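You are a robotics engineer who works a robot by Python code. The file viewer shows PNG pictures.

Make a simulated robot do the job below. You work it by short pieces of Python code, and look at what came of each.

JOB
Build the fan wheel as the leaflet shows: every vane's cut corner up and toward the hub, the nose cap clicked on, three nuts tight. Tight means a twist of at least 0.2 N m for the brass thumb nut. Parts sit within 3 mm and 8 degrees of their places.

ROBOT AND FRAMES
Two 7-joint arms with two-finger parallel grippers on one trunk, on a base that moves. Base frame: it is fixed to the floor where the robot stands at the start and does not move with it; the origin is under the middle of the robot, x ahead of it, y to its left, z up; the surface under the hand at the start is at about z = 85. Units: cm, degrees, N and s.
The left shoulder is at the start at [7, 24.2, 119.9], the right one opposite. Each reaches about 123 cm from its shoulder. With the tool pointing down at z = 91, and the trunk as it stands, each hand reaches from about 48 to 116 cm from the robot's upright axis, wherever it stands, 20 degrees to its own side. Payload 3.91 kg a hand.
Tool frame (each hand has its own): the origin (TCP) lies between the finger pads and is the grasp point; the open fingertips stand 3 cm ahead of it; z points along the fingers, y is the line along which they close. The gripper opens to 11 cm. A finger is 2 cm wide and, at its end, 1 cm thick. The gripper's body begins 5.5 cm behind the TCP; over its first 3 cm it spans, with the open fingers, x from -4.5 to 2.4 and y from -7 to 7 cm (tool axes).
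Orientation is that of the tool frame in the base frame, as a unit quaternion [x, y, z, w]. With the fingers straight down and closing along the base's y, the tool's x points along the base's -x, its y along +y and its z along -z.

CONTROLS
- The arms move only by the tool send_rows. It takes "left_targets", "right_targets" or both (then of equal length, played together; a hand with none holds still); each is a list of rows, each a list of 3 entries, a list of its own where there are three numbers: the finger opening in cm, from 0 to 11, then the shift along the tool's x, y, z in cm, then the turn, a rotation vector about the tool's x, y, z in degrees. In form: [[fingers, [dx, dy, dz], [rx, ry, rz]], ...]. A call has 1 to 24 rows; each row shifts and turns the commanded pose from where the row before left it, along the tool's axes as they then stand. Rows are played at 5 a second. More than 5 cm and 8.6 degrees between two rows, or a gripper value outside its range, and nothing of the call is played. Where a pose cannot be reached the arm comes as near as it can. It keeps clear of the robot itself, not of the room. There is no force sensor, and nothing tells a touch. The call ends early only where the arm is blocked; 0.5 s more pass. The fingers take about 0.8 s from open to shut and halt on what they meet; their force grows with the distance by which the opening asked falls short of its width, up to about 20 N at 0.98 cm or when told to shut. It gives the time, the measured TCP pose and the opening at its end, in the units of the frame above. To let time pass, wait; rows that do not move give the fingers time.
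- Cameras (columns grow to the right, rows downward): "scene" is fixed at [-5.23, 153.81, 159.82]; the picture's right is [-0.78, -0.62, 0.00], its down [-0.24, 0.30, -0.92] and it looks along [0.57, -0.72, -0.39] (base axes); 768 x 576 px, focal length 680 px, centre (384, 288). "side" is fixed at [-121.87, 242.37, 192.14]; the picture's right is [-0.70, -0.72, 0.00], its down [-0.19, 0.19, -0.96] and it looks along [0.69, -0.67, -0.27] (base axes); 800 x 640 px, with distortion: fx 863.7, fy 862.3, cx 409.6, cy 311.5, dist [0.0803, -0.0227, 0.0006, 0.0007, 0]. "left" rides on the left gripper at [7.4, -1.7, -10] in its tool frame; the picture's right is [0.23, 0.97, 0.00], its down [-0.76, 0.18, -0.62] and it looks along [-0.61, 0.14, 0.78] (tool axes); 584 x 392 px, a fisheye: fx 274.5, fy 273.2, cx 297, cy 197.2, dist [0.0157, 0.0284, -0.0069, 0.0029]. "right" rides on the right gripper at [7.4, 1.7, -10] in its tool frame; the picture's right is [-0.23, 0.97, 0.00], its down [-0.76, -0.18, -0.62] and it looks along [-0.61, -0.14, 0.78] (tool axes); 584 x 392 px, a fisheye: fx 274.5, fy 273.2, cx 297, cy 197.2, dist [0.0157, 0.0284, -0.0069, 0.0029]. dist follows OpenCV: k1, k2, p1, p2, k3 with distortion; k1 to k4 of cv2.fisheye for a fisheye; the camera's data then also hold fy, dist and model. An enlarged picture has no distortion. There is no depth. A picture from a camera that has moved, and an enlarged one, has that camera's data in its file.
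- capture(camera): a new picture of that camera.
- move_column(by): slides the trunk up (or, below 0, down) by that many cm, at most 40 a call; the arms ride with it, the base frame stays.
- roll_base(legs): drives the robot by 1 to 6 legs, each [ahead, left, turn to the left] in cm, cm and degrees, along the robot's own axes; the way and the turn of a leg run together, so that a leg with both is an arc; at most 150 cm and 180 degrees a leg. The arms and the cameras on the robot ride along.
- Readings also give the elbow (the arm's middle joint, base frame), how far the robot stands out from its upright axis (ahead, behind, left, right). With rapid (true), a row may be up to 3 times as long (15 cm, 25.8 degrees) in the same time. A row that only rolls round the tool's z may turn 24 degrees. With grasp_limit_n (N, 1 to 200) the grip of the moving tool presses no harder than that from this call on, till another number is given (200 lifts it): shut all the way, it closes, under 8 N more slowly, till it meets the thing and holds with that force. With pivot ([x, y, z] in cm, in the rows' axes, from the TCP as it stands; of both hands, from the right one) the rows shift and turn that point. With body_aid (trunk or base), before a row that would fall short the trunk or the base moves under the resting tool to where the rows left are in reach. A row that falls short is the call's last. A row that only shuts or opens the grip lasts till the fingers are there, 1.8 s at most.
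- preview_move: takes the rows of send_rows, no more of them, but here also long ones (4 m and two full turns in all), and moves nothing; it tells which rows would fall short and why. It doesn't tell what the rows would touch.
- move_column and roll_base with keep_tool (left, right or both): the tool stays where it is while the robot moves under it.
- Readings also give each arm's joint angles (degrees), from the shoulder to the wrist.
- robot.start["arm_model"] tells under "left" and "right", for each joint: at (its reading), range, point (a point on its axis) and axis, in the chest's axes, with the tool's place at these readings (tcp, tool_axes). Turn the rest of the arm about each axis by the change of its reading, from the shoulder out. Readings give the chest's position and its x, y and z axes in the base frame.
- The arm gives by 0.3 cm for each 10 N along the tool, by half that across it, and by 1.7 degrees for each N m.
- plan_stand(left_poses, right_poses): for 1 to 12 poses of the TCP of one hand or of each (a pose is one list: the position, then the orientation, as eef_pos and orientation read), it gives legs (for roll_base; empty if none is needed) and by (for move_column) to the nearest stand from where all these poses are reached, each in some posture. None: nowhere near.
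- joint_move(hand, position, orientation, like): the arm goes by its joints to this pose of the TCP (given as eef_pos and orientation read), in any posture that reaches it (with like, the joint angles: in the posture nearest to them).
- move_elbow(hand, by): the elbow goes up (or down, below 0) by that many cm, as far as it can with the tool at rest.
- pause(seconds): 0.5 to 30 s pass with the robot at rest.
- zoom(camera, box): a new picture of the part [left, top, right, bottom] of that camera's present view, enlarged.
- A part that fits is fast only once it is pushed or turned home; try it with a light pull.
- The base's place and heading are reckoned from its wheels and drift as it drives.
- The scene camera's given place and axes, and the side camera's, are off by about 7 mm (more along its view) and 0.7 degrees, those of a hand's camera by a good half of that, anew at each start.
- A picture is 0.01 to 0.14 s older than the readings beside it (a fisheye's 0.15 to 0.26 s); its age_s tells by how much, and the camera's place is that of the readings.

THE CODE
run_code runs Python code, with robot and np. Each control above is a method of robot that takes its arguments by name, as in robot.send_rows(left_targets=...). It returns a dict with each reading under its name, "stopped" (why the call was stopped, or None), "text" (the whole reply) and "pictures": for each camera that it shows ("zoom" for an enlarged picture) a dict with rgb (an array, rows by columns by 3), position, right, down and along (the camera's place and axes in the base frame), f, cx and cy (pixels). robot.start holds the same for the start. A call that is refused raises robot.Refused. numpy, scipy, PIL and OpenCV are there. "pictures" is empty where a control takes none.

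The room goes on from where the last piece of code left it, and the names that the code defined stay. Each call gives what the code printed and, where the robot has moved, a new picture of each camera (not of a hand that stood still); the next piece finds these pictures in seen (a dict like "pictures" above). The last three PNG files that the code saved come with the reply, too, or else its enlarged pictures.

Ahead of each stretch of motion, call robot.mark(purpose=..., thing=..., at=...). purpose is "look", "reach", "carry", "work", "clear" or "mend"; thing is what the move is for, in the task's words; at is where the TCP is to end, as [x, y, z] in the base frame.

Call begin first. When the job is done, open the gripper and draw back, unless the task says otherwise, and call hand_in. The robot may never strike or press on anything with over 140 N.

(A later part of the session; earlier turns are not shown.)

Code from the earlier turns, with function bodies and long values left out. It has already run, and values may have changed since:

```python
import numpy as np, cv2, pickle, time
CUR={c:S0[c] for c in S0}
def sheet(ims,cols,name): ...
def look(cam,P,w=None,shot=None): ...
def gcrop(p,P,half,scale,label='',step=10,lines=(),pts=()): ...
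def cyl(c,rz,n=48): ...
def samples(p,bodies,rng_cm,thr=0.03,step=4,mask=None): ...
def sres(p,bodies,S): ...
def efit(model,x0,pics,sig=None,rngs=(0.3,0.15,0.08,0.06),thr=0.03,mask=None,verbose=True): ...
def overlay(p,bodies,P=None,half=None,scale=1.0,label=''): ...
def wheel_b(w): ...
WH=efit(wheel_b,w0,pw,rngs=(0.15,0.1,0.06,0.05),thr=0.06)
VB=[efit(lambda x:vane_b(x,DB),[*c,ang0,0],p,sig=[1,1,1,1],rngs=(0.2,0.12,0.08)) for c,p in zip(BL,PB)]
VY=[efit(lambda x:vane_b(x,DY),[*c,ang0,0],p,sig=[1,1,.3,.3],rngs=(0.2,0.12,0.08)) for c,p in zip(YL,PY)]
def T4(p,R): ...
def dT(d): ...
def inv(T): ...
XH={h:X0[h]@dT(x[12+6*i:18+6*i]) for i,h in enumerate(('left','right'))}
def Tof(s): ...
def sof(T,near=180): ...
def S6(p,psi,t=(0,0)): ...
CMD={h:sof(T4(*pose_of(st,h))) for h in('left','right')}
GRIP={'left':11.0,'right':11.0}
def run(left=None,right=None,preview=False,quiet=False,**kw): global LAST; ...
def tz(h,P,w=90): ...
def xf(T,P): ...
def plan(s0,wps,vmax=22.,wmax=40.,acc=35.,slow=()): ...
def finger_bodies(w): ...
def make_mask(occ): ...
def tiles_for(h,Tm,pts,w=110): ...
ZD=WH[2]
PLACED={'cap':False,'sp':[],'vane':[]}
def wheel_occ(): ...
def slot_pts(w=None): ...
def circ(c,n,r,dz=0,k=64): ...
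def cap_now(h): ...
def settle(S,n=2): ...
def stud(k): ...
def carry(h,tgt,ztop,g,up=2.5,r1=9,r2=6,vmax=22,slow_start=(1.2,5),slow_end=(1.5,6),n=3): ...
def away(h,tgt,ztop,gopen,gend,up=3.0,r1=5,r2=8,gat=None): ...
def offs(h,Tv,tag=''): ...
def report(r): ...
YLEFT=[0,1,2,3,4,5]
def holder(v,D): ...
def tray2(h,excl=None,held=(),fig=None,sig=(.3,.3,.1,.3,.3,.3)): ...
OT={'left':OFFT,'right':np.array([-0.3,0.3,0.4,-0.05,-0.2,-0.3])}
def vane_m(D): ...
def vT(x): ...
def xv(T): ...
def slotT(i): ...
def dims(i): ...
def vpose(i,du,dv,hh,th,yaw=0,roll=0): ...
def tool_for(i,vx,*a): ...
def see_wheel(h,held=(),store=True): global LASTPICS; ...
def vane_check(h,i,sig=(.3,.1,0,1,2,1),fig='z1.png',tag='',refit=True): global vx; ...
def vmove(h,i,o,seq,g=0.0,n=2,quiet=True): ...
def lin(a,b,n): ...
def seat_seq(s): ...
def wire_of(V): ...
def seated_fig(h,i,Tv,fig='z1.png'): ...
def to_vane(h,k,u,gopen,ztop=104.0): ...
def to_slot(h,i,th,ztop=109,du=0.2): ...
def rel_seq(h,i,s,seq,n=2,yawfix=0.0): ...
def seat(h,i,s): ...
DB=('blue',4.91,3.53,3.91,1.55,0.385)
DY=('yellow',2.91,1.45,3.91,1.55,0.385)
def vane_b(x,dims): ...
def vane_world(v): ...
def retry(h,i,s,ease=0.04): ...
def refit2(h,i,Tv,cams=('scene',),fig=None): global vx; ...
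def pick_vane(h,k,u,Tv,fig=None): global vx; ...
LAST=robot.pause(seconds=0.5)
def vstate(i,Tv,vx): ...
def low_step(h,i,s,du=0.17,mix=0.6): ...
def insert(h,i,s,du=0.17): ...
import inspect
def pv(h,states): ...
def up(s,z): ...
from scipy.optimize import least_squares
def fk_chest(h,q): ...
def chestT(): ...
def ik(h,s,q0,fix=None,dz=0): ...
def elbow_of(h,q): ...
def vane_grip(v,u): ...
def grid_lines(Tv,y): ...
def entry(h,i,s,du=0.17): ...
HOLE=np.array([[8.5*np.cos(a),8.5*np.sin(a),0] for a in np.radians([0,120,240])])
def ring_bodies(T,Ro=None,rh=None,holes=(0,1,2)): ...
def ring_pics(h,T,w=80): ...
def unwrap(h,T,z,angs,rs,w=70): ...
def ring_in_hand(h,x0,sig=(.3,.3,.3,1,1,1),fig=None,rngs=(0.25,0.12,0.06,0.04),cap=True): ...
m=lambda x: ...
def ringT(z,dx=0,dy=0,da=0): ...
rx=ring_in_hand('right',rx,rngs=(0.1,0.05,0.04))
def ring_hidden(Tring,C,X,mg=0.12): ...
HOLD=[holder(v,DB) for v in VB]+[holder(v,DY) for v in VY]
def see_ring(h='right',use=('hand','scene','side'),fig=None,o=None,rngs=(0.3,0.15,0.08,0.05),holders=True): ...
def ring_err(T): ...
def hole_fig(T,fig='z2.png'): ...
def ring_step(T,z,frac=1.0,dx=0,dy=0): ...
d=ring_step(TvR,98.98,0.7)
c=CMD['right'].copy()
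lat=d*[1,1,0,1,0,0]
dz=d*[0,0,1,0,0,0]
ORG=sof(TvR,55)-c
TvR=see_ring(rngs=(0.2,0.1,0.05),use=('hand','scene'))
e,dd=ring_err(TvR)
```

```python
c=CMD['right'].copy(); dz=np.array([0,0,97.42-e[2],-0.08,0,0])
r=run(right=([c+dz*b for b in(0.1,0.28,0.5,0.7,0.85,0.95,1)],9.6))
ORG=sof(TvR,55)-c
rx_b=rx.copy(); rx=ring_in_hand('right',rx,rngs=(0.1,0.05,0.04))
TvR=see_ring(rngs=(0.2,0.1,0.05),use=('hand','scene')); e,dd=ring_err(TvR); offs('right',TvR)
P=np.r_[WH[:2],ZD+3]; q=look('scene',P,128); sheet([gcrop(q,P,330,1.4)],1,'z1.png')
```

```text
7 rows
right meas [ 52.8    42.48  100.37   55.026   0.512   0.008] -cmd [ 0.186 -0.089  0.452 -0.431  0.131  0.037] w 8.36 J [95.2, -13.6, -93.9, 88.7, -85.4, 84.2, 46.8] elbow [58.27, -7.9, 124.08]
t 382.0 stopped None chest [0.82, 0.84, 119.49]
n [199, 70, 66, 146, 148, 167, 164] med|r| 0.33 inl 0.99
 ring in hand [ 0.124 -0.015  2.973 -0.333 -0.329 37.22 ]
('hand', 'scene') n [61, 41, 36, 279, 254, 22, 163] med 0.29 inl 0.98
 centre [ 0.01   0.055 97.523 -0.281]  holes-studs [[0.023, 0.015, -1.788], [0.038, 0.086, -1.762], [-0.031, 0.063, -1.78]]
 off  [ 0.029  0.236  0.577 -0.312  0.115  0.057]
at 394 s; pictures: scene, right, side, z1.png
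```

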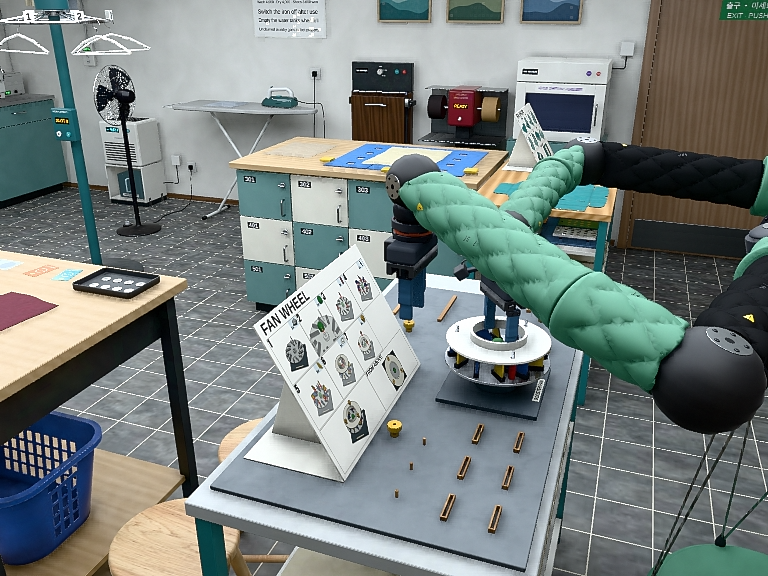

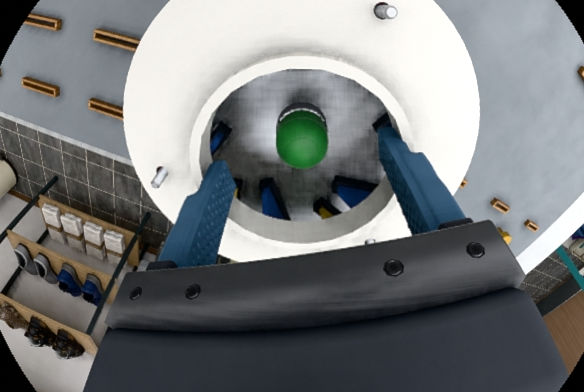

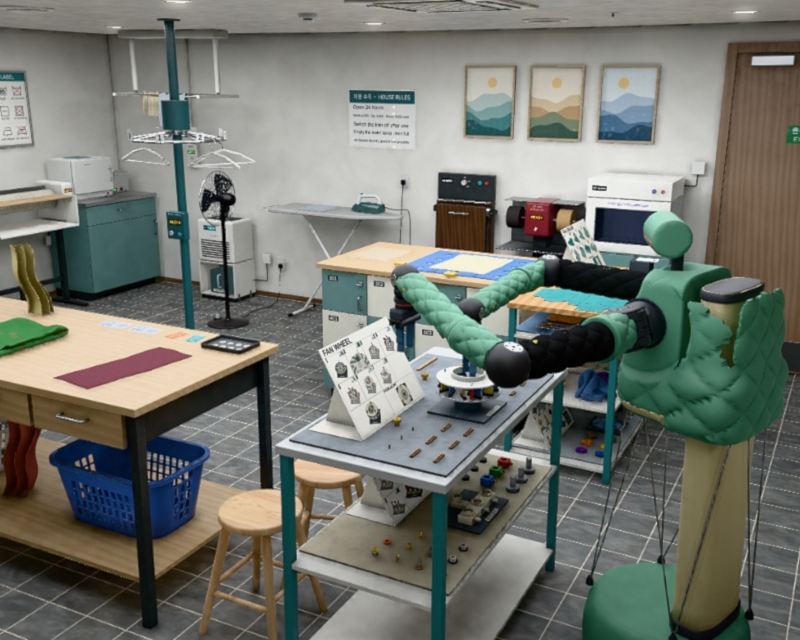

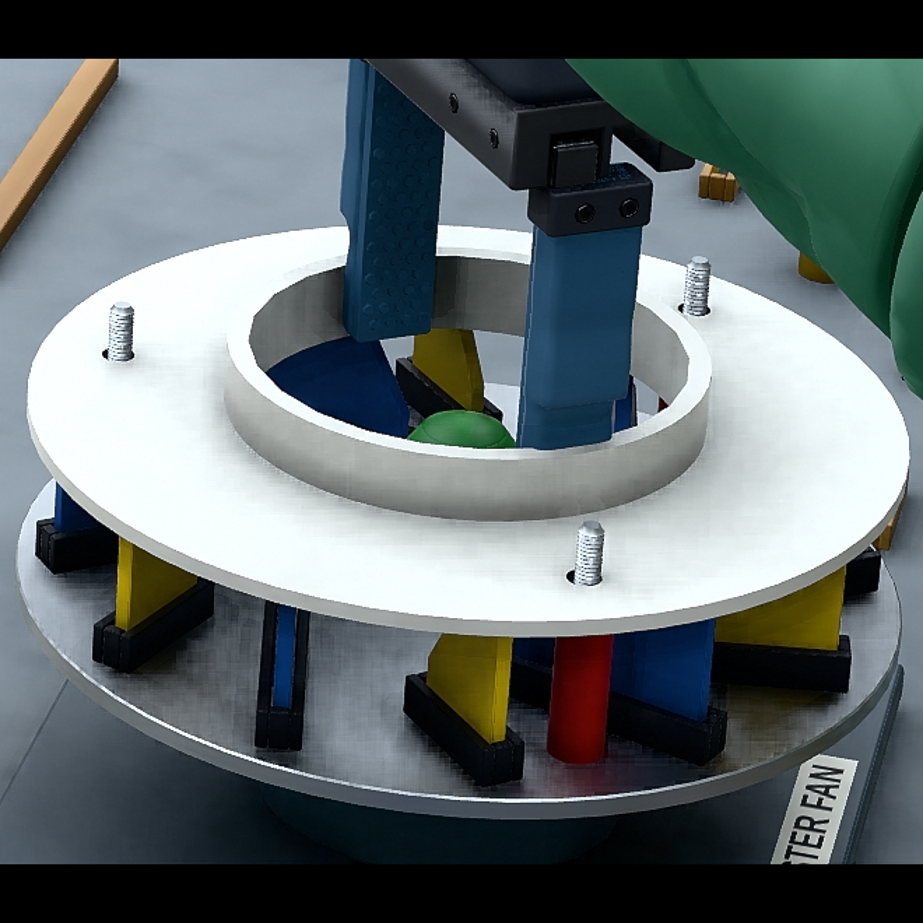

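```python
TRING=TvR@vT(rx); TRING=ringT(97.50,e[0],e[1],e[3]); PLACED['ring']=True
NUT={1:np.array([58.71,69.20,88.475]),2:np.array([59.36,8.18,88.475]),3:np.array([82.16,32.94,88.475])}
tg=S6([*NUT[2][:2],88.475+1.9+3.0],150)-OT['right']
S,g=away('right',tg,106.0,7.2,4.2,up=3.0,r1=3,r2=8); S=settle(S,1)
k0=next(i for i,s_ in enumerate(S) if s_[2]>103.5)+1; g=[7.2]*k0+[4.2]*(len(S)-k0)
for s_ in S[:8]: print(s_[:4])
r=run(right=(S,g),preview=True); assert 'every row' in r['text']
robot.mark(purpose='reach',thing='brass thumb nut',at=list(tg[:3]-[0,0,3]))
r=run(right=(S,g))
cap_now('right'); q=tz('right',[0,0,5.9],70); sheet([gcrop(q,[0,0,5.9],280,1.3,lines=[circ([0,0,4.9],[0,0,1],r_,dz) for r_,dz in((1.35,0),(.33,0),(1.35,1.2),(.8,2.4))])],1,'z1.png')
```

```text
[52.614 42.569 99.918 55.457]
[ 52.614  42.569 100.654  55.457]
[ 52.614  42.569 102.036  55.457]
[ 52.635  42.467 104.201  55.734]
[ 53.037  40.487 106.     61.129]
[ 53.623  37.604 106.     68.988]
[ 54.21   34.716 106.     76.857]
[ 54.796  31.829 106.     84.727]
23 rows: every row is in reach
23 rows
right meas [ 59.73    7.85   93.09  149.62    0.221  -0.06 ] -cmd [ 0.07  -0.04   0.115 -0.35   0.121 -0.26 ] w 4.26 J [87.1, 23.7, -95.2, 116.6, -95.7, 85.0, -56.3] elbow [57.76, -42.69, 116.77]
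t 402.3 stopped None chest [0.83, 0.54, 119.65]
at 402 s; pictures: scene, right, side, z1.png
```

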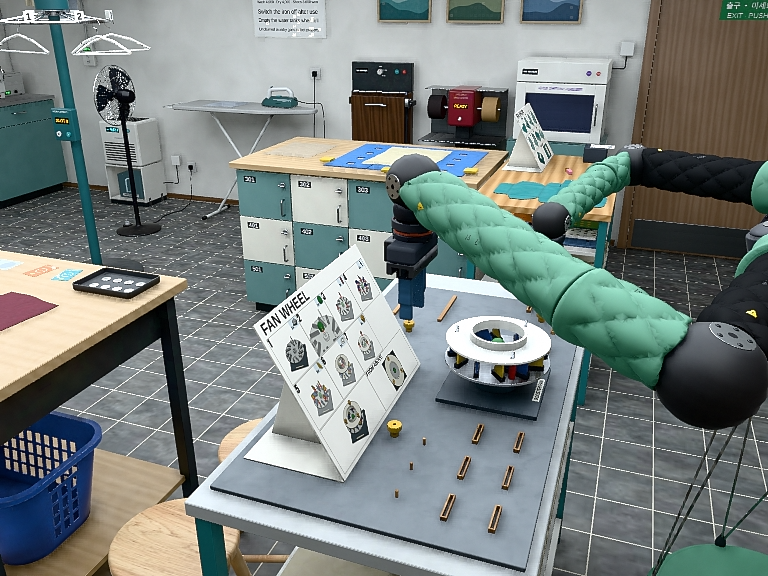

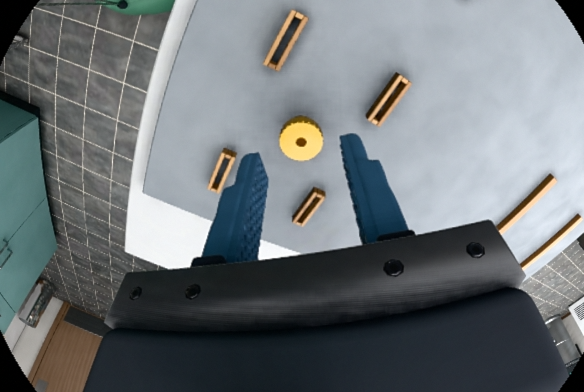

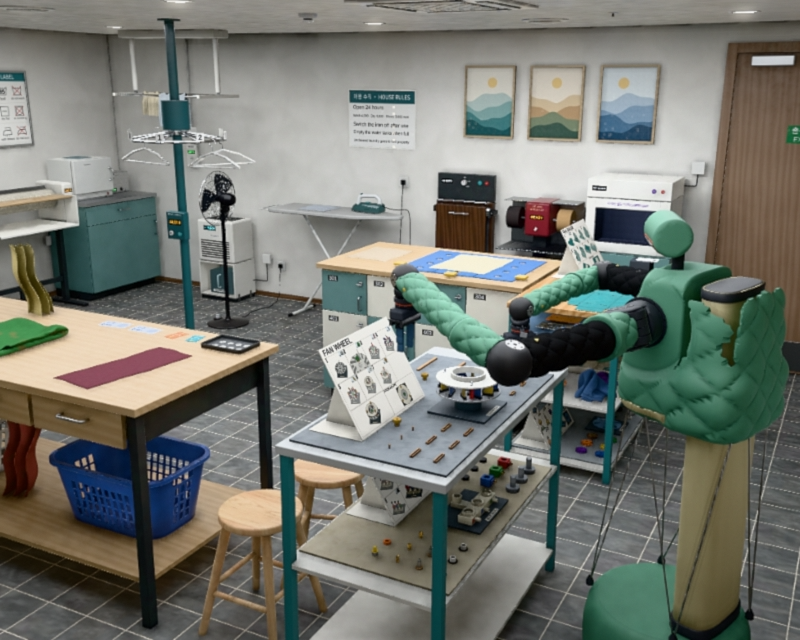

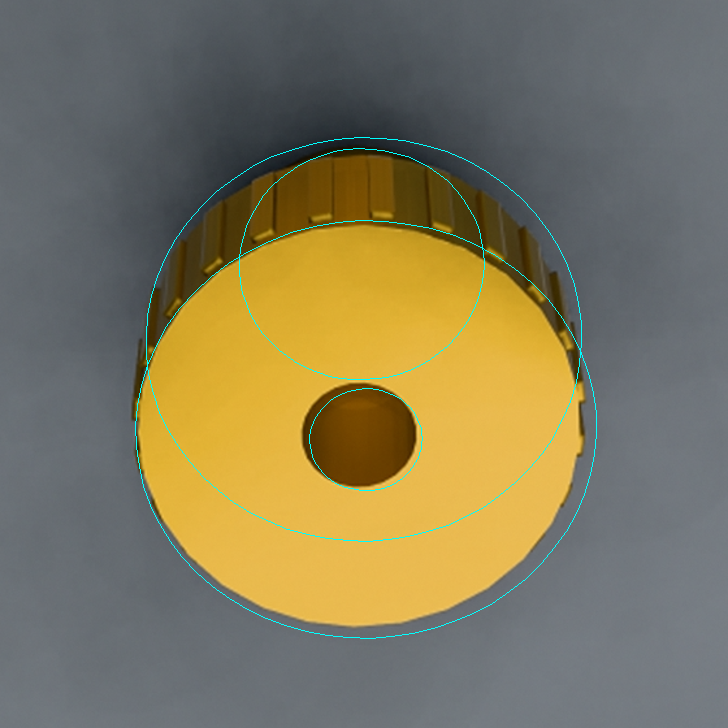

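```python
YLEFT[:]=[]
TvR=tray2('right',sig=(.3,.3,.1,.1,.1,.3)); offs('right',TvR,'nut2')
NR=dict(r=1.30,b=0.335,hh=1.05,rn=0.8,H=2.4)
def nut_top(x,r=None,b=None):
    T=vT(np.r_[x[:5],0]); return [(xf(T,cyl([0,0],[(r or NR['r'],0)],64)),'light'),(xf(T,cyl([0,0],[(b or NR['b'],0)],32)),'dark')]
nz=xf(inv(TvR),NUT[2]); print(nz)
x=efit(lambda x:nut_top(x,x[5],x[6]),np.r_[nz,0,0,1.3,0.335],[q],sig=[.3,.3,0,0,0,.1,.1],rngs=(0.12,0.06,0.03),thr=0.02); print(x, xf(TvR,x[:3]))
CUR['scene']=robot.capture(camera='scene')['pictures']['scene']
P=NUT[1]; qs=look('scene',P-[0,0,1.2])
L=[circ(P,[0,0,1],r_,-dz) for r_,dz in((1.3,0),(.335,0),(1.33,1.0),(.8,2.4))]
a=overlay(q,nut_top(x,x[5],x[6]),scale=0.9)
sheet([a,gcrop(qs,P-[0,0,1.2],75,3.5),gcrop(qs,P-[0,0,1.2],75,3.5,lines=L)],3,'z1.png')
# ring's final place from the fixed cameras
CUR['side']=robot.capture(camera='side')['pictures']['side']
fp=[look(c_,np.r_[WH[:2],96]) for c_ in('scene','side')]
y=efit(lambda y:ring_bodies(TRING@dT(y))[:1],np.zeros(6),fp[:1],sig=[.1,.1,.03,.1,.1,0],rngs=(0.1,0.05),thr=0.03); print(y)
```

```text
locate n 524 med 0.62 inl 0.97 delta [-0.    -0.024  0.065 -0.748 -0.273  0.505]
 off nut2 [-0.312  0.269  0.335 -0.475  0.408 -0.813]
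[ 0.023 -0.039  4.834]
n [316] med|r| 0.19 inl 0.99
[ 0.075 -0.028  4.834  0.     0.     1.287  0.336] [59.321  8.216 88.475]
n [368] med|r| 0.09 inl 0.99
[ 0.072 -0.1   -0.111  0.096  0.017  0.   ]
at 402 s; pictures: z1.png
```

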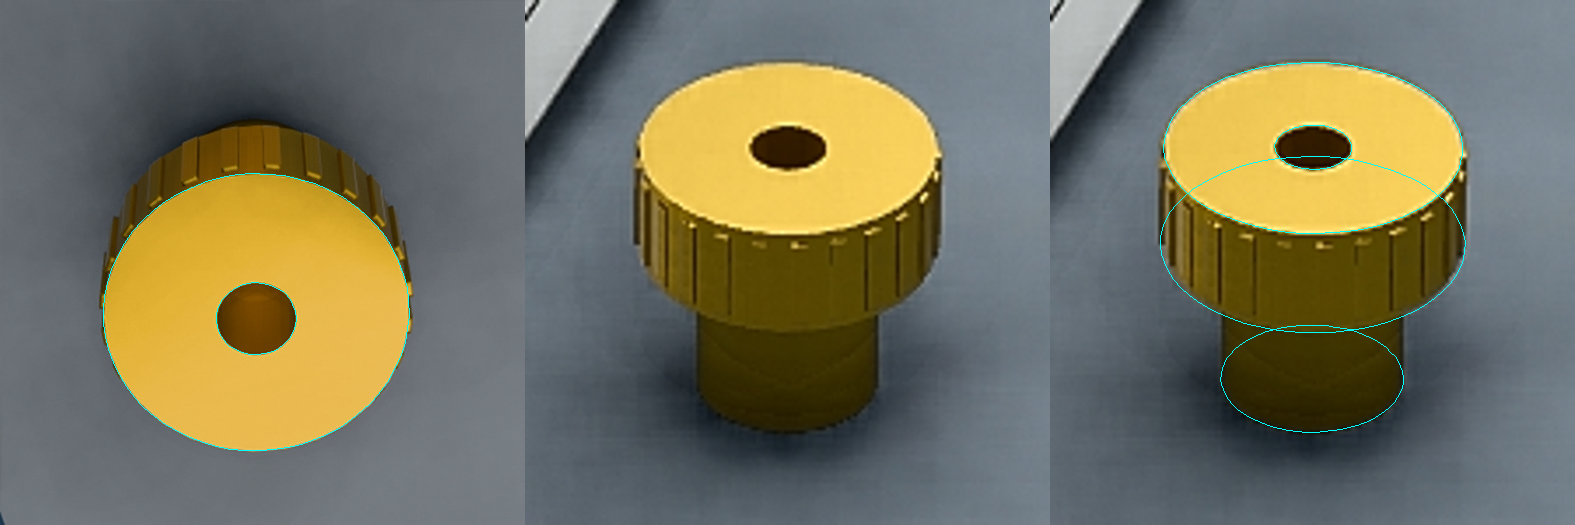

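```python
NR.update(r=1.295,b=0.338,hh=1.0)
def nut_in_hand(h,x0,sig=(.3,.3,.3,0,0),fig=None,cap=True,rngs=(0.2,0.1,0.05,0.03)):
    if cap: cap_now(h)
    q=tz(h,np.array(x0[:3])+[0,0,0.6],84); mk=make_mask(finger_bodies(LAST[h+'_grip_width']))
    mk2=lambda p,X,m:(abs(X[1]-x0[1])>0.85 and X[2]<3.2 and LAST[h+'_grip_width']<3.6) or mk(p,X,m)
    x=efit(nut_top,np.array(x0,float),[q],sig=sig,rngs=rngs,mask=mk2,thr=0.02); print(' nut in hand',x)
    if fig: sheet([overlay(q,nut_top(x),scale=0.9)],1,fig)
    return x,q
def nut_grab(h,nx,zt=2.0):
    c=CMD[h].copy(); d=Tof(c)[:3,:3]@np.array([nx[0]*0.7,nx[1]*0.7,0]); t=c+[d[0],d[1],-(nx[2]-zt)-0.03,0,0,0]; a=t.copy(); a[2]=c[2]-0.4*(c[2]-t[2])
    S=plan(c,[(a,1.0),(t,0)],vmax=8,acc=20)
    return run(**{h:(S+[t,t],[GRIP[h]]*(len(S)+1)+[0.0])},grasp_limit_n=20)
nx,_=nut_in_hand('right',[0.03,-0.04,4.92,0,0],sig=(.3,.3,.1,0,0),cap=False)
robot.mark(purpose='reach',thing='brass thumb nut',at=list(CMD['right'][:3]-[0,0,2.9]))
r=nut_grab('right',nx)
nx,_=nut_in_hand('right',[0,0,2.0,0,0],fig='z1.png')
```

```text
n [263] med|r| 0.17 inl 0.99
 nut in hand [ 0.024 -0.042  4.945  0.     0.   ]
6 rows
right meas [ 59.58    7.83   90.04  149.982   0.17    0.192] -cmd [-0.051 -0.043  0.04   0.012  0.07  -0.008] w 2.48 J [85.3, 23.5, -96.7, 116.0, -97.9, 83.9, -56.8] elbow [58.03, -42.25, 115.2]
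t 404.1 stopped None chest [0.82, 0.54, 119.65]
n [181] med|r| 0.16 inl 1.00
 nut in hand [ 0.006 -0.003  1.902  0.     0.   ]
at 404 s; pictures: scene, right, side, z1.png
```

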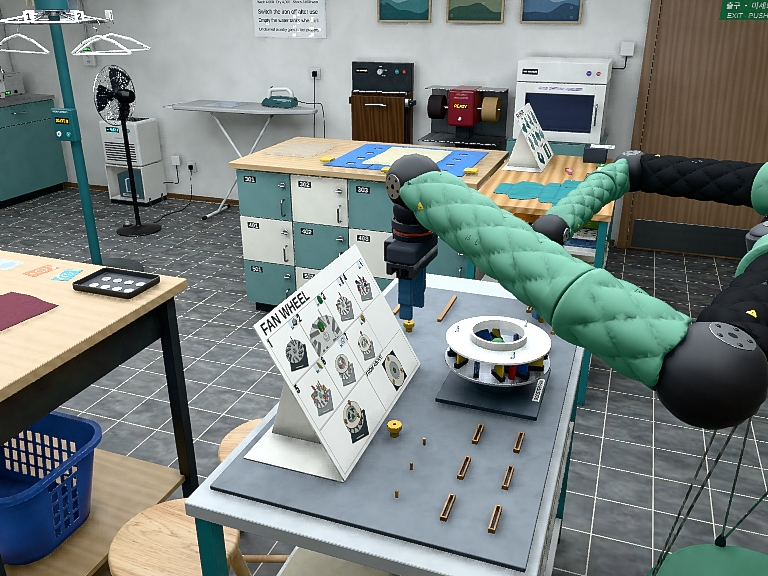

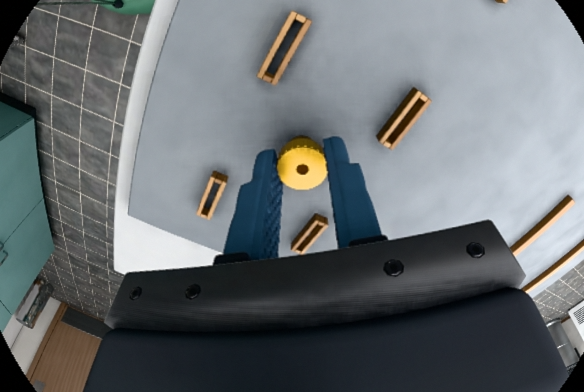

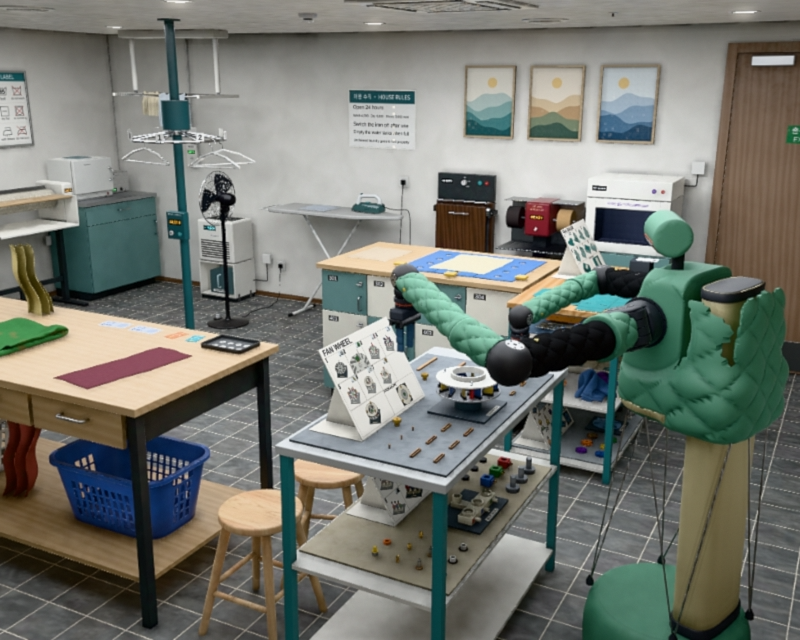

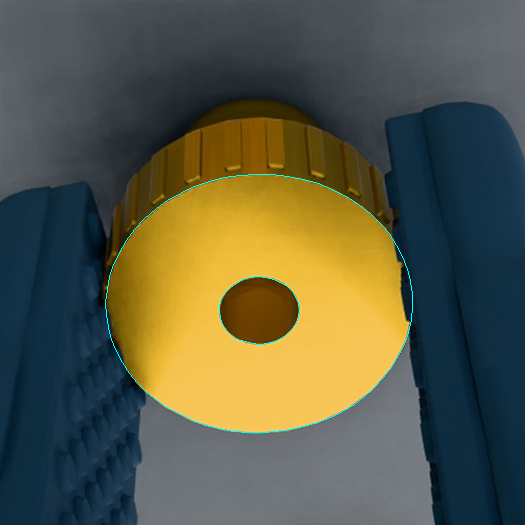

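```python
ON={'right':np.array([-0.15,0.2,0.47,0,0,-0.3]),'left':np.array([-0.35,0.28,0.35,0,-0.1,-0.35])}
def nut_to_stud(h,k,psi,gap=0.6,ztop=107.5):
    tg=S6([*stud(k)[:2],98.9+gap+nx[2]+2.4],psi); tg[:2]-=(Tof(tg)[:3,:3]@np.array([nx[0],nx[1],0]))[:2]; tg=tg-ON[h]
    S=carry(h,tg,ztop,0.0,r1=11,r2=3.4,slow_start=(1.5,4),slow_end=(1.5,4),n=3)
    return tg,S
tg,S=nut_to_stud('right',2,262)
r=run(right=(S,0.0),preview=True); assert 'every row' in r['text']
robot.mark(purpose='carry',thing='brass thumb nut',at=list(tg[:3]-[0,0,1.0]))
r=run(right=(S,0.0)); print(r["right joints allow a turn about the tool's z of"])
nx,q=nut_in_hand('right',nx,rngs=(0.1,0.05,0.03))
CUR['scene']=robot.capture(camera='scene')['pictures']['scene']; P=stud(2); qs=look('scene',P)
sheet([gcrop(tz('right',[0,0,4],100),[0,0,4],290,1),gcrop(qs,P,100,2.9)],2,'z1.png')
```

```text
26 rows: every row is in reach
26 rows
right meas [ 51.06   34.33  103.55  261.725  -0.075   0.087] -cmd [-0.041 -0.042  0.218 -0.275 -0.075 -0.213] w 2.48 J [91.4, -5.5, -87.5, 100.6, -88.7, 91.8, -155.6] elbow [60.51, -15.14, 121.21]
t 410.0 stopped None chest [0.87, 0.87, 119.74]
[330.0, -10.0]
n [131] med|r| 0.15 inl 0.97
 nut in hand [ 0.015 -0.001  1.889  0.     0.   ]
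at 410 s; pictures: scene, right, side, z1.png
```

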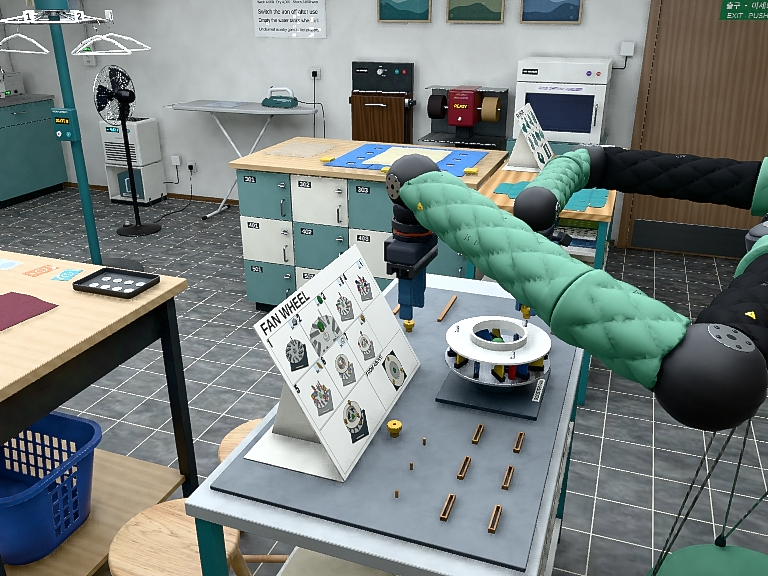

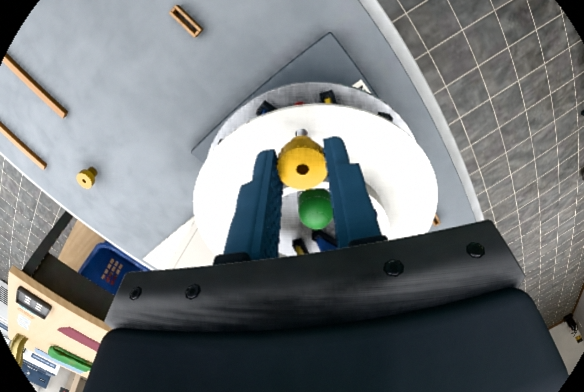

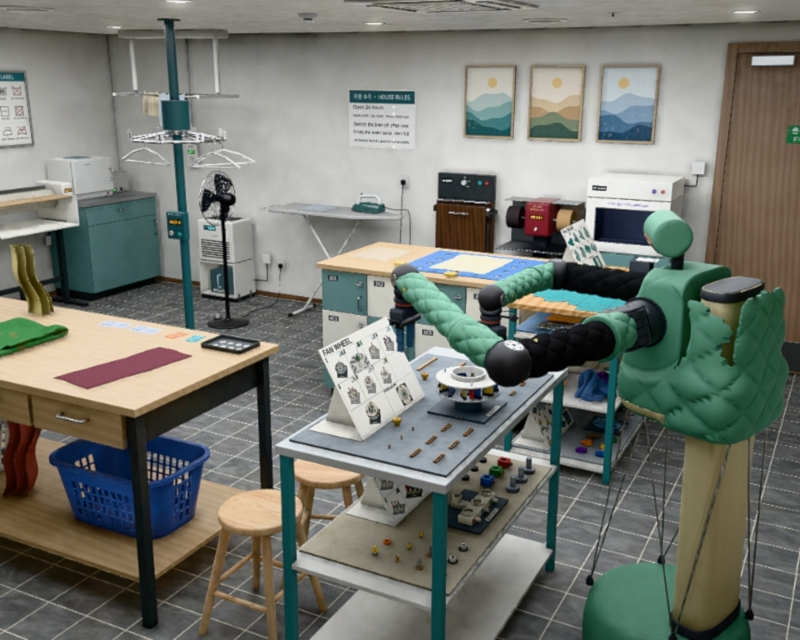

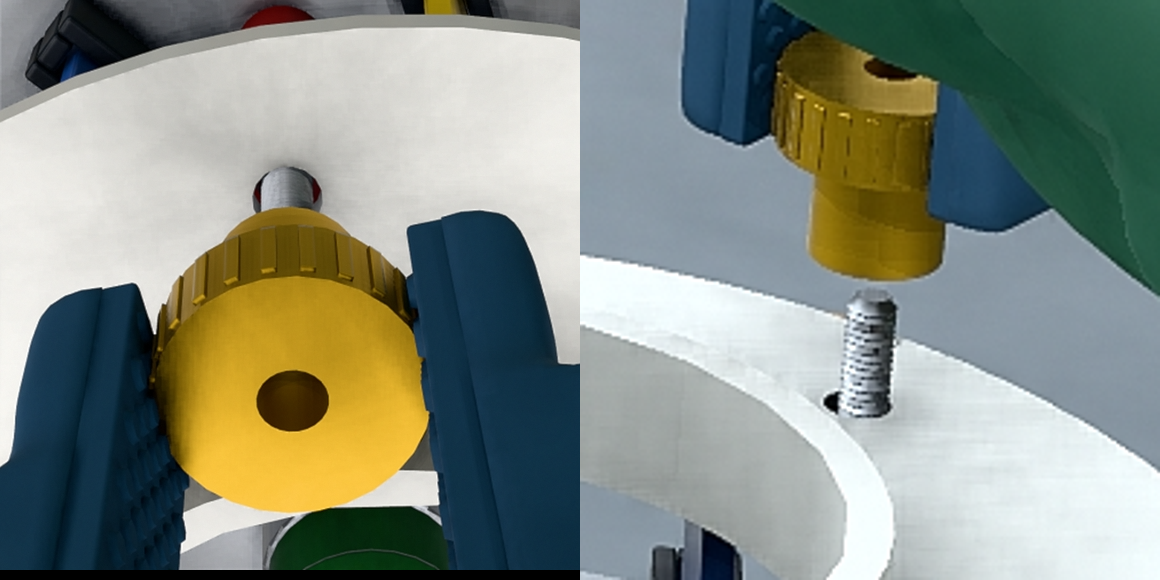

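```python
RO=np.zeros(3)   # ring's shift from TRING
NUTS_ON={}
def ringW(ro=None):
    ro=RO if ro is None else ro; T=TRING.copy(); T[:3,3]+=ro; return T
def nut_bodies(T):   # T: nut frame (origin on top, z up)
    return [(xf(T,cyl([0,0],[(1.325,-0.1),(1.325,-0.95)],32)),'yellow'),(xf(T,cyl([0,0],[(0.8,-1.0),(0.8,-2.4)],32)),'yellow')]
def nT(x): return vT(np.r_[x[:5],0])
def see_nut(h,k,o,use=('hand','scene'),fig=None,rsig=0.04,rngs=(0.3,0.15,0.08,0.05),held=True,keep=False):
    global RO
    cap_now(h); Tm=Tof(CMD[h]+o); w=LAST[h+'_grip_width']; Tn=nT(nx); C=xf(Tm,XH[h][:3,3])
    disc=(cyl(WH[:2],[(10.4,ZD)],96),'light')
    stat=wheel_b(WH)+[disc]+HOLD
    rim=xf(ringW(),circ([0,0,0],[0,0,1],10.4,k=16)[:-1]); drim=circ([*WH[:2],ZD],[0,0,1],10.4,k=16)[:-1]
    pts=np.vstack([slot_pts(),drim]+[b[0].mean(0) for b in HOLD]); pts=np.array([p for p in pts if not ring_hidden(ringW(),C,p,-0.1) and np.linalg.norm(p[:2]-C[:2])<24]).reshape(-1,3)
    pts=np.vstack([pts,rim,xf(ringW(),HOLE),xf(ringW(),circ([0,0,1.6],[0,0,1],5.2,k=8)[:-1])])
    hp=tiles_for(h,Tm,pts,110) if 'hand' in use else []
    fp=[]
    for c_ in('scene','side'):
        if c_ in use: CUR[c_]=robot.capture(camera=c_)['pictures'][c_]; fp.append(look(c_,stud(k)))
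    x=np.r_[np.zeros(6),RO]; x0=x.copy(); sig=np.array([.3,.3,.15,.3,.3,.5,rsig,rsig,rsig/2])
    def ringb(x):
        T=ringW(x[6:9]); return [(xf(T,cyl([0,0],[(10.4,0)],96)),'light')]+[(xf(T,cyl(HOLE[j],[(0.403,0)],32)),'hole') for j in range(3) if j not in NUTS_ON]
    mh=lambda x:[(xf(inv(Tm@dT(x[:6])),b[0]),)+tuple(b[1:]) for b in stat+ringb(x)]
    mf=lambda x:nut_bodies(Tm@dT(x[:6])@Tn)[1:] if held else []
    others=[b[0] for j,z in NUTS_ON.items() for b in nut_bodies(T4([*stud(j)[:2],z],np.eye(3)))]
    for rg in rngs:
        T=Tm@dT(x[:6]); Ti=inv(T); Trt=Ti@ringW(x[6:9])
        m0=make_mask(finger_bodies(w)+[b[0] for b in nut_bodies(Tn)]+[xf(Ti,V) for V in wheel_occ()+others]+[xf(Trt,cyl([0,0],[(5.7,0),(5.7,1.6)],24))*1 for _ in()])
        def mk(p,X,m):
            Xr=xf(inv(Trt),X)
            if Xr[2]>-0.3:
                cr=xf(inv(Trt),p['position']); u=np.linspace(0,1,8)[:,None]; Q=Xr+(cr-Xr)*u*(1.6-Xr[2])/(cr[2]-Xr[2]); rr=np.linalg.norm(Q[:,:2],axis=1)
                if rr.min()<5.8: return True
            return ring_hidden(Trt,p['position'],X) or m0(p,X,m)
        m1=make_mask([xf(T,V) for V in finger_bodies(w)]+[nut_bodies(T@Tn)[0][0]]+[cyl(stud(k)[:2],[(.3,97.5),(.3,98.9)],12)]*0)
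        B=mh(x); SH=[samples(p,B,rg,0.04,mask=mk) for p in hp]
        B=mf(x); SF=[samples(p,B,rg,0.02,mask=lambda p,X,m:X[2]>(T@Tn)[2,3]-1.6 or m1(p,X,m),step=2) for p in fp] if held else []
        def f(y):
            Bh=mh(y); Bf=mf(y)
            return np.concatenate([sres(p,Bh,S) for p,S in zip(hp,SH) if len(S)]+[2*sres(p,Bf,S) for p,S in zip(fp,SF) if len(S)]+[(y-x0)/sig*3])
        x=least_squares(f,x,loss='cauchy',f_scale=max(1.0,rg*12)).x
    r=f(x)[:-9]; T=Tm@dT(x[:6])
    b=xf(T@Tn,[0,0,-2.4])-stud(k); n=(T@Tn)[:3,2]
    print(use,'n',[len(S) for S in SH+SF],'med %.2f inl %.2f'%(np.median(np.abs(r)),np.mean(np.abs(r)<1.5)),'ring',x[6:9],'\n  nut bottom - stud tip',b,'axis',np.degrees(n[:2]))
    if keep: RO=x[6:9].copy()
    if fig:
        Ti=inv(T); s_=stud(k); q=tz(h,xf(Ti,s_),60)
        Ls=[circ(s_,[0,0,1],0.3,dz) for dz in(-0.14,-1.4)]+[circ([0,0,0],[0,0,1],1)[:0]]*0+[xf(T@Tn,circ([0,0,0],[0,0,1],0.8,-2.4)),xf(T@Tn,circ([0,0,0],[0,0,1],1.3,0))]
        ims=[gcrop(q,xf(Ti,s_),200,1.1,lines=[xf(Ti,L) for L in Ls])]+[gcrop(p,s_+[0,0,.5],80,2.75,lines=Ls) for p in fp]
        if fig=='all': ims+=[overlay(p,mh(x),scale=0.6) for p in hp]
        sheet(ims,4,'z1.png')
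    return T,b
TvR,b=see_nut('right',2,ON['right'],fig='all',rsig=0.1,keep=True); offs('right',TvR,'nutB')
see_nut('right',2,ON['right'],use=('hand',));
```

```text
('hand', 'scene') n [12, 337, 283, 200, 110, 13, 286, 105, 26] med 0.29 inl 0.98 ring [ 0.078  0.254 -0.009] 
  nut bottom - stud tip [-0.022  0.217  0.622] axis [-0.067  0.038]
 off nutB [-0.173  0.427  0.48  -0.573 -0.038 -0.367]
('hand',) n [292, 11, 283, 160, 105, 287, 107] med 0.28 inl 0.98 ring [ 0.08   0.262 -0.04 ] 
  nut bottom - stud tip [-0.019  0.224  0.59 ] axis [-0.071  0.025]
at 410 s; pictures: z1.png
```

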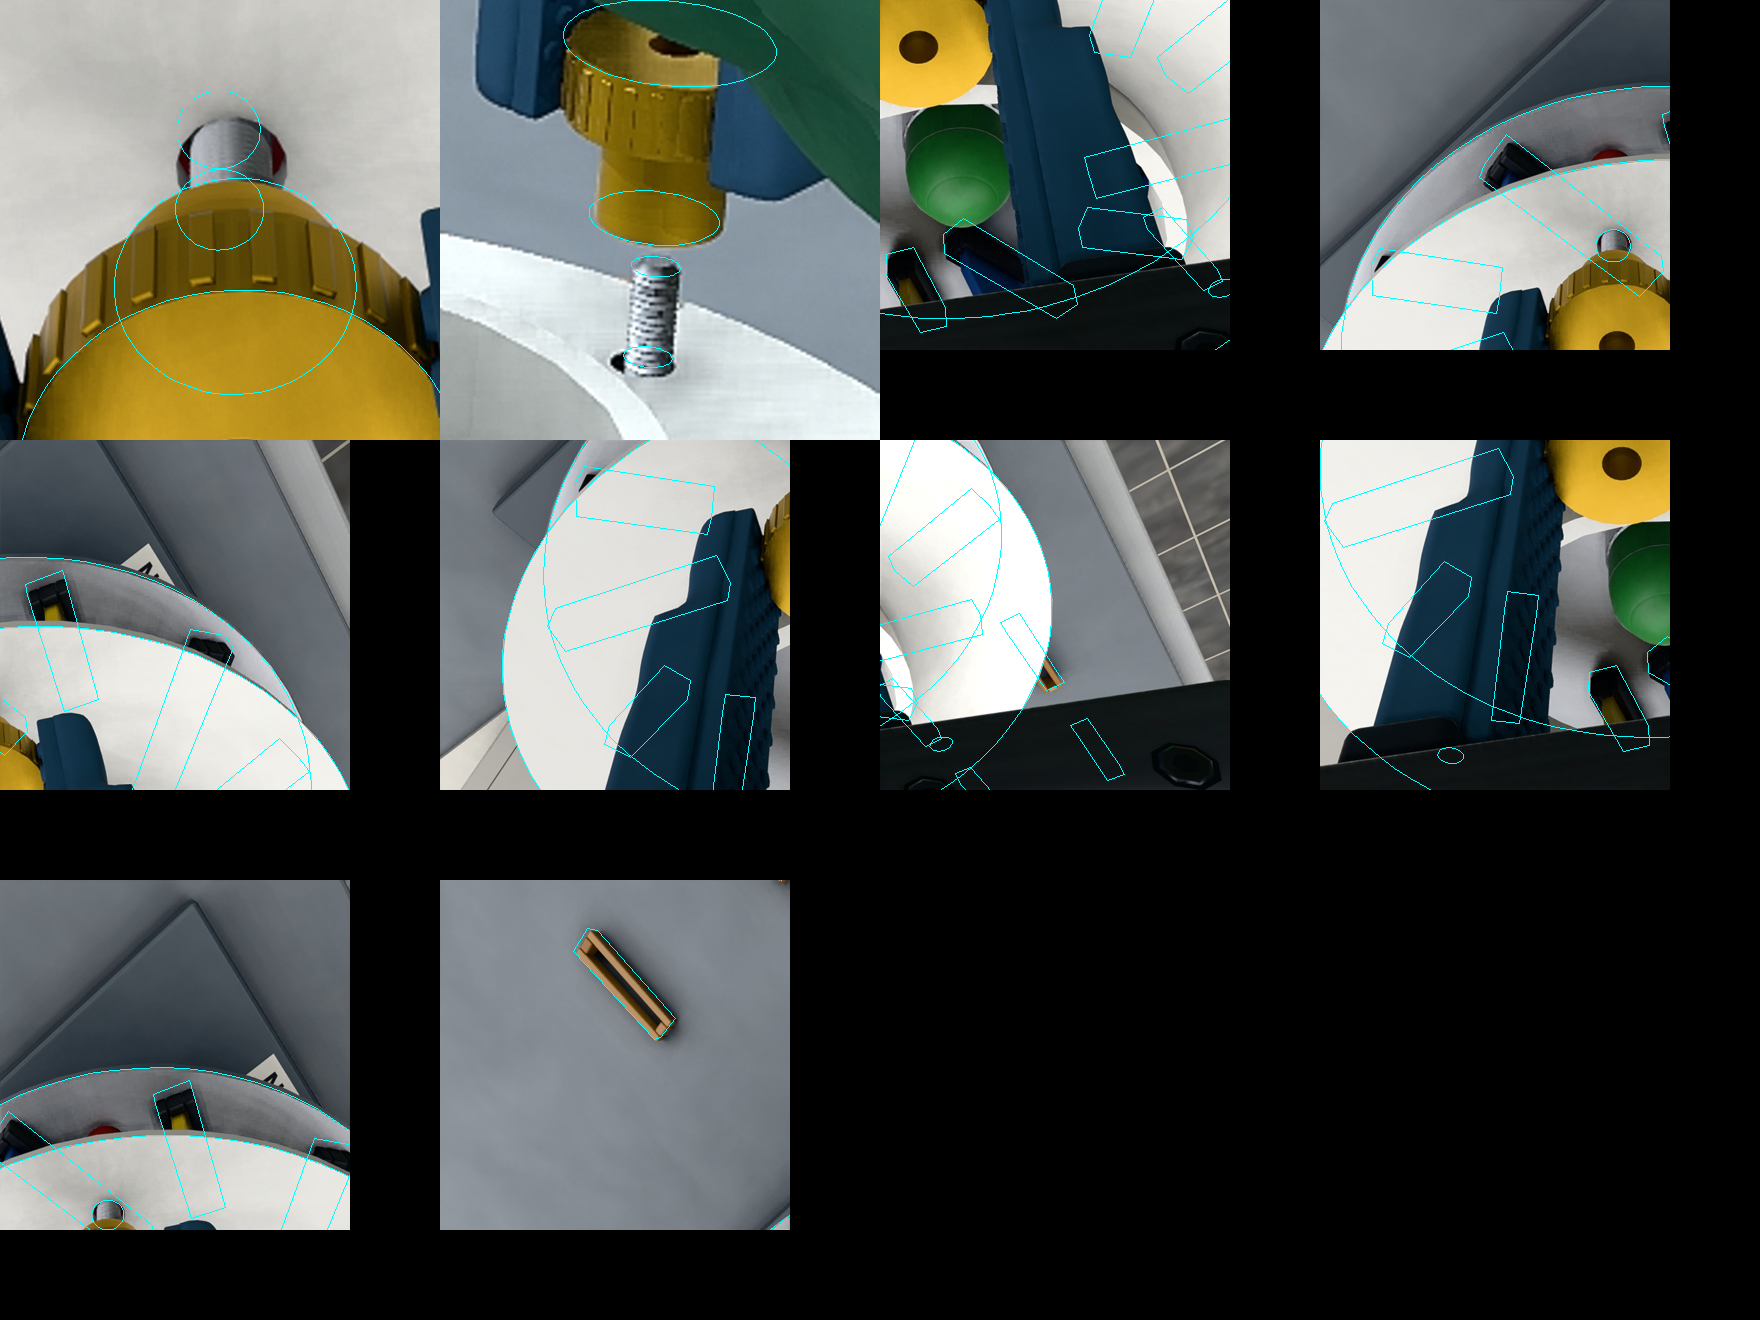

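```python
src=inspect.getsource(see_nut).replace("stat=wheel_b(WH)+[disc]+HOLD","stat=wheel_b(WH)+HOLD").replace("[slot_pts(),drim]","[slot_pts()]")
SRC_SEE_NUT=src; exec(src,globals()); RO=np.zeros(3)
TvR,b=see_nut('right',2,ON['right'],fig='all',rsig=0.1,keep=True); offs('right',TvR,'nutB')
see_nut('right',2,ON['right'],use=('hand',));
```

```text
('hand', 'scene') n [12, 207, 183, 169, 79, 15, 117, 35] med 0.28 inl 0.99 ring [ 0.044  0.056 -0.068] 
  nut bottom - stud tip [-0.025  0.01   0.541] axis [-0.179 -0.265]
 off nutB [-0.184  0.198  0.399 -0.321  0.265 -0.479]
('hand',) n [13, 207, 183, 169, 80, 15, 117] med 0.28 inl 0.99 ring [ 0.046  0.057 -0.068] 
  nut bottom - stud tip [-0.024  0.011  0.54 ] axis [-0.182 -0.257]
at 410 s; pictures: z1.png
```

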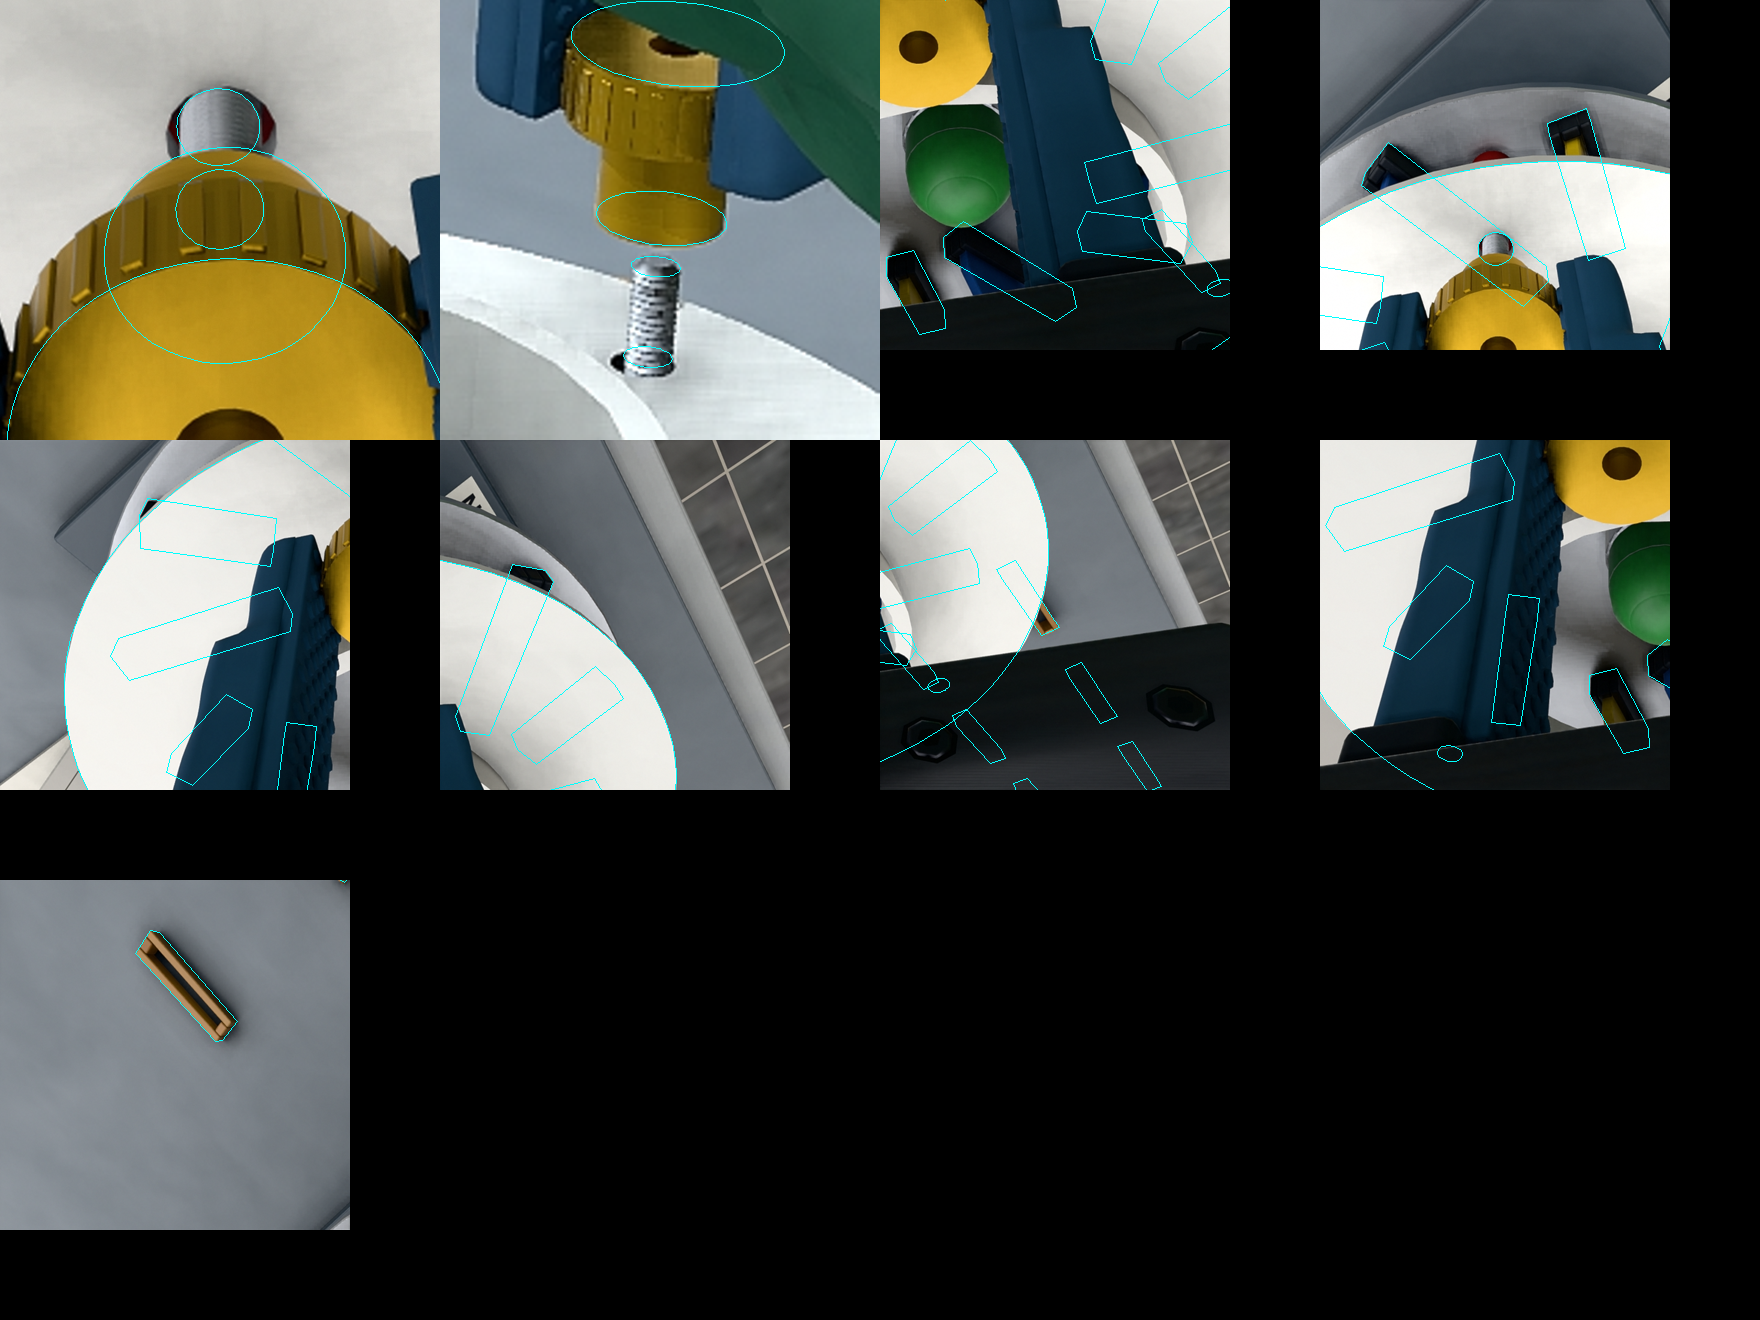

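```python
ON['right']=sof(TvR,262)-CMD['right']; o=ON['right'].copy()
c=CMD['right'].copy(); d=np.array([-b[0]*0.7,-b[1]*0.7,-b[2]-0.32,0,0,0])
robot.mark(purpose='work',thing='brass thumb nut',at=list(c[:3]-[0,0,1.9]))
r=run(right=(settle([c+d*k for k in(0.2,0.45,0.65,0.8,0.92,1)],2),0.0))
nx,q=nut_in_hand('right',nx,rngs=(0.1,0.05,0.03))
TvR,b=see_nut('right',2,o,fig=True,rsig=0.02); offs('right',TvR,'nutB in');
```

```text
8 rows
right meas [ 51.1    34.22  102.8   261.563   0.024   0.323] -cmd [-0.019 -0.146  0.33  -0.437  0.024  0.023] w 2.48 J [90.9, -5.4, -88.0, 100.4, -89.0, 91.4, -155.8] elbow [60.62, -15.48, 120.83]
t 411.7 stopped None chest [0.83, 0.87, 119.74]
n [174] med|r| 0.15 inl 1.00
 nut in hand [ 0.01  -0.001  1.897  0.     0.   ]
('hand', 'scene') n [183, 119, 221, 206, 121, 0, 29] med 0.30 inl 0.99 ring [ 0.025  0.062 -0.069] 
  nut bottom - stud tip [ 0.028 -0.004 -0.241] axis [ 0.058 -0.195]
 off nutB in [-0.132  0.192  0.486 -0.223  0.195 -0.242]
at 412 s; pictures: scene, right, side, z1.png
```

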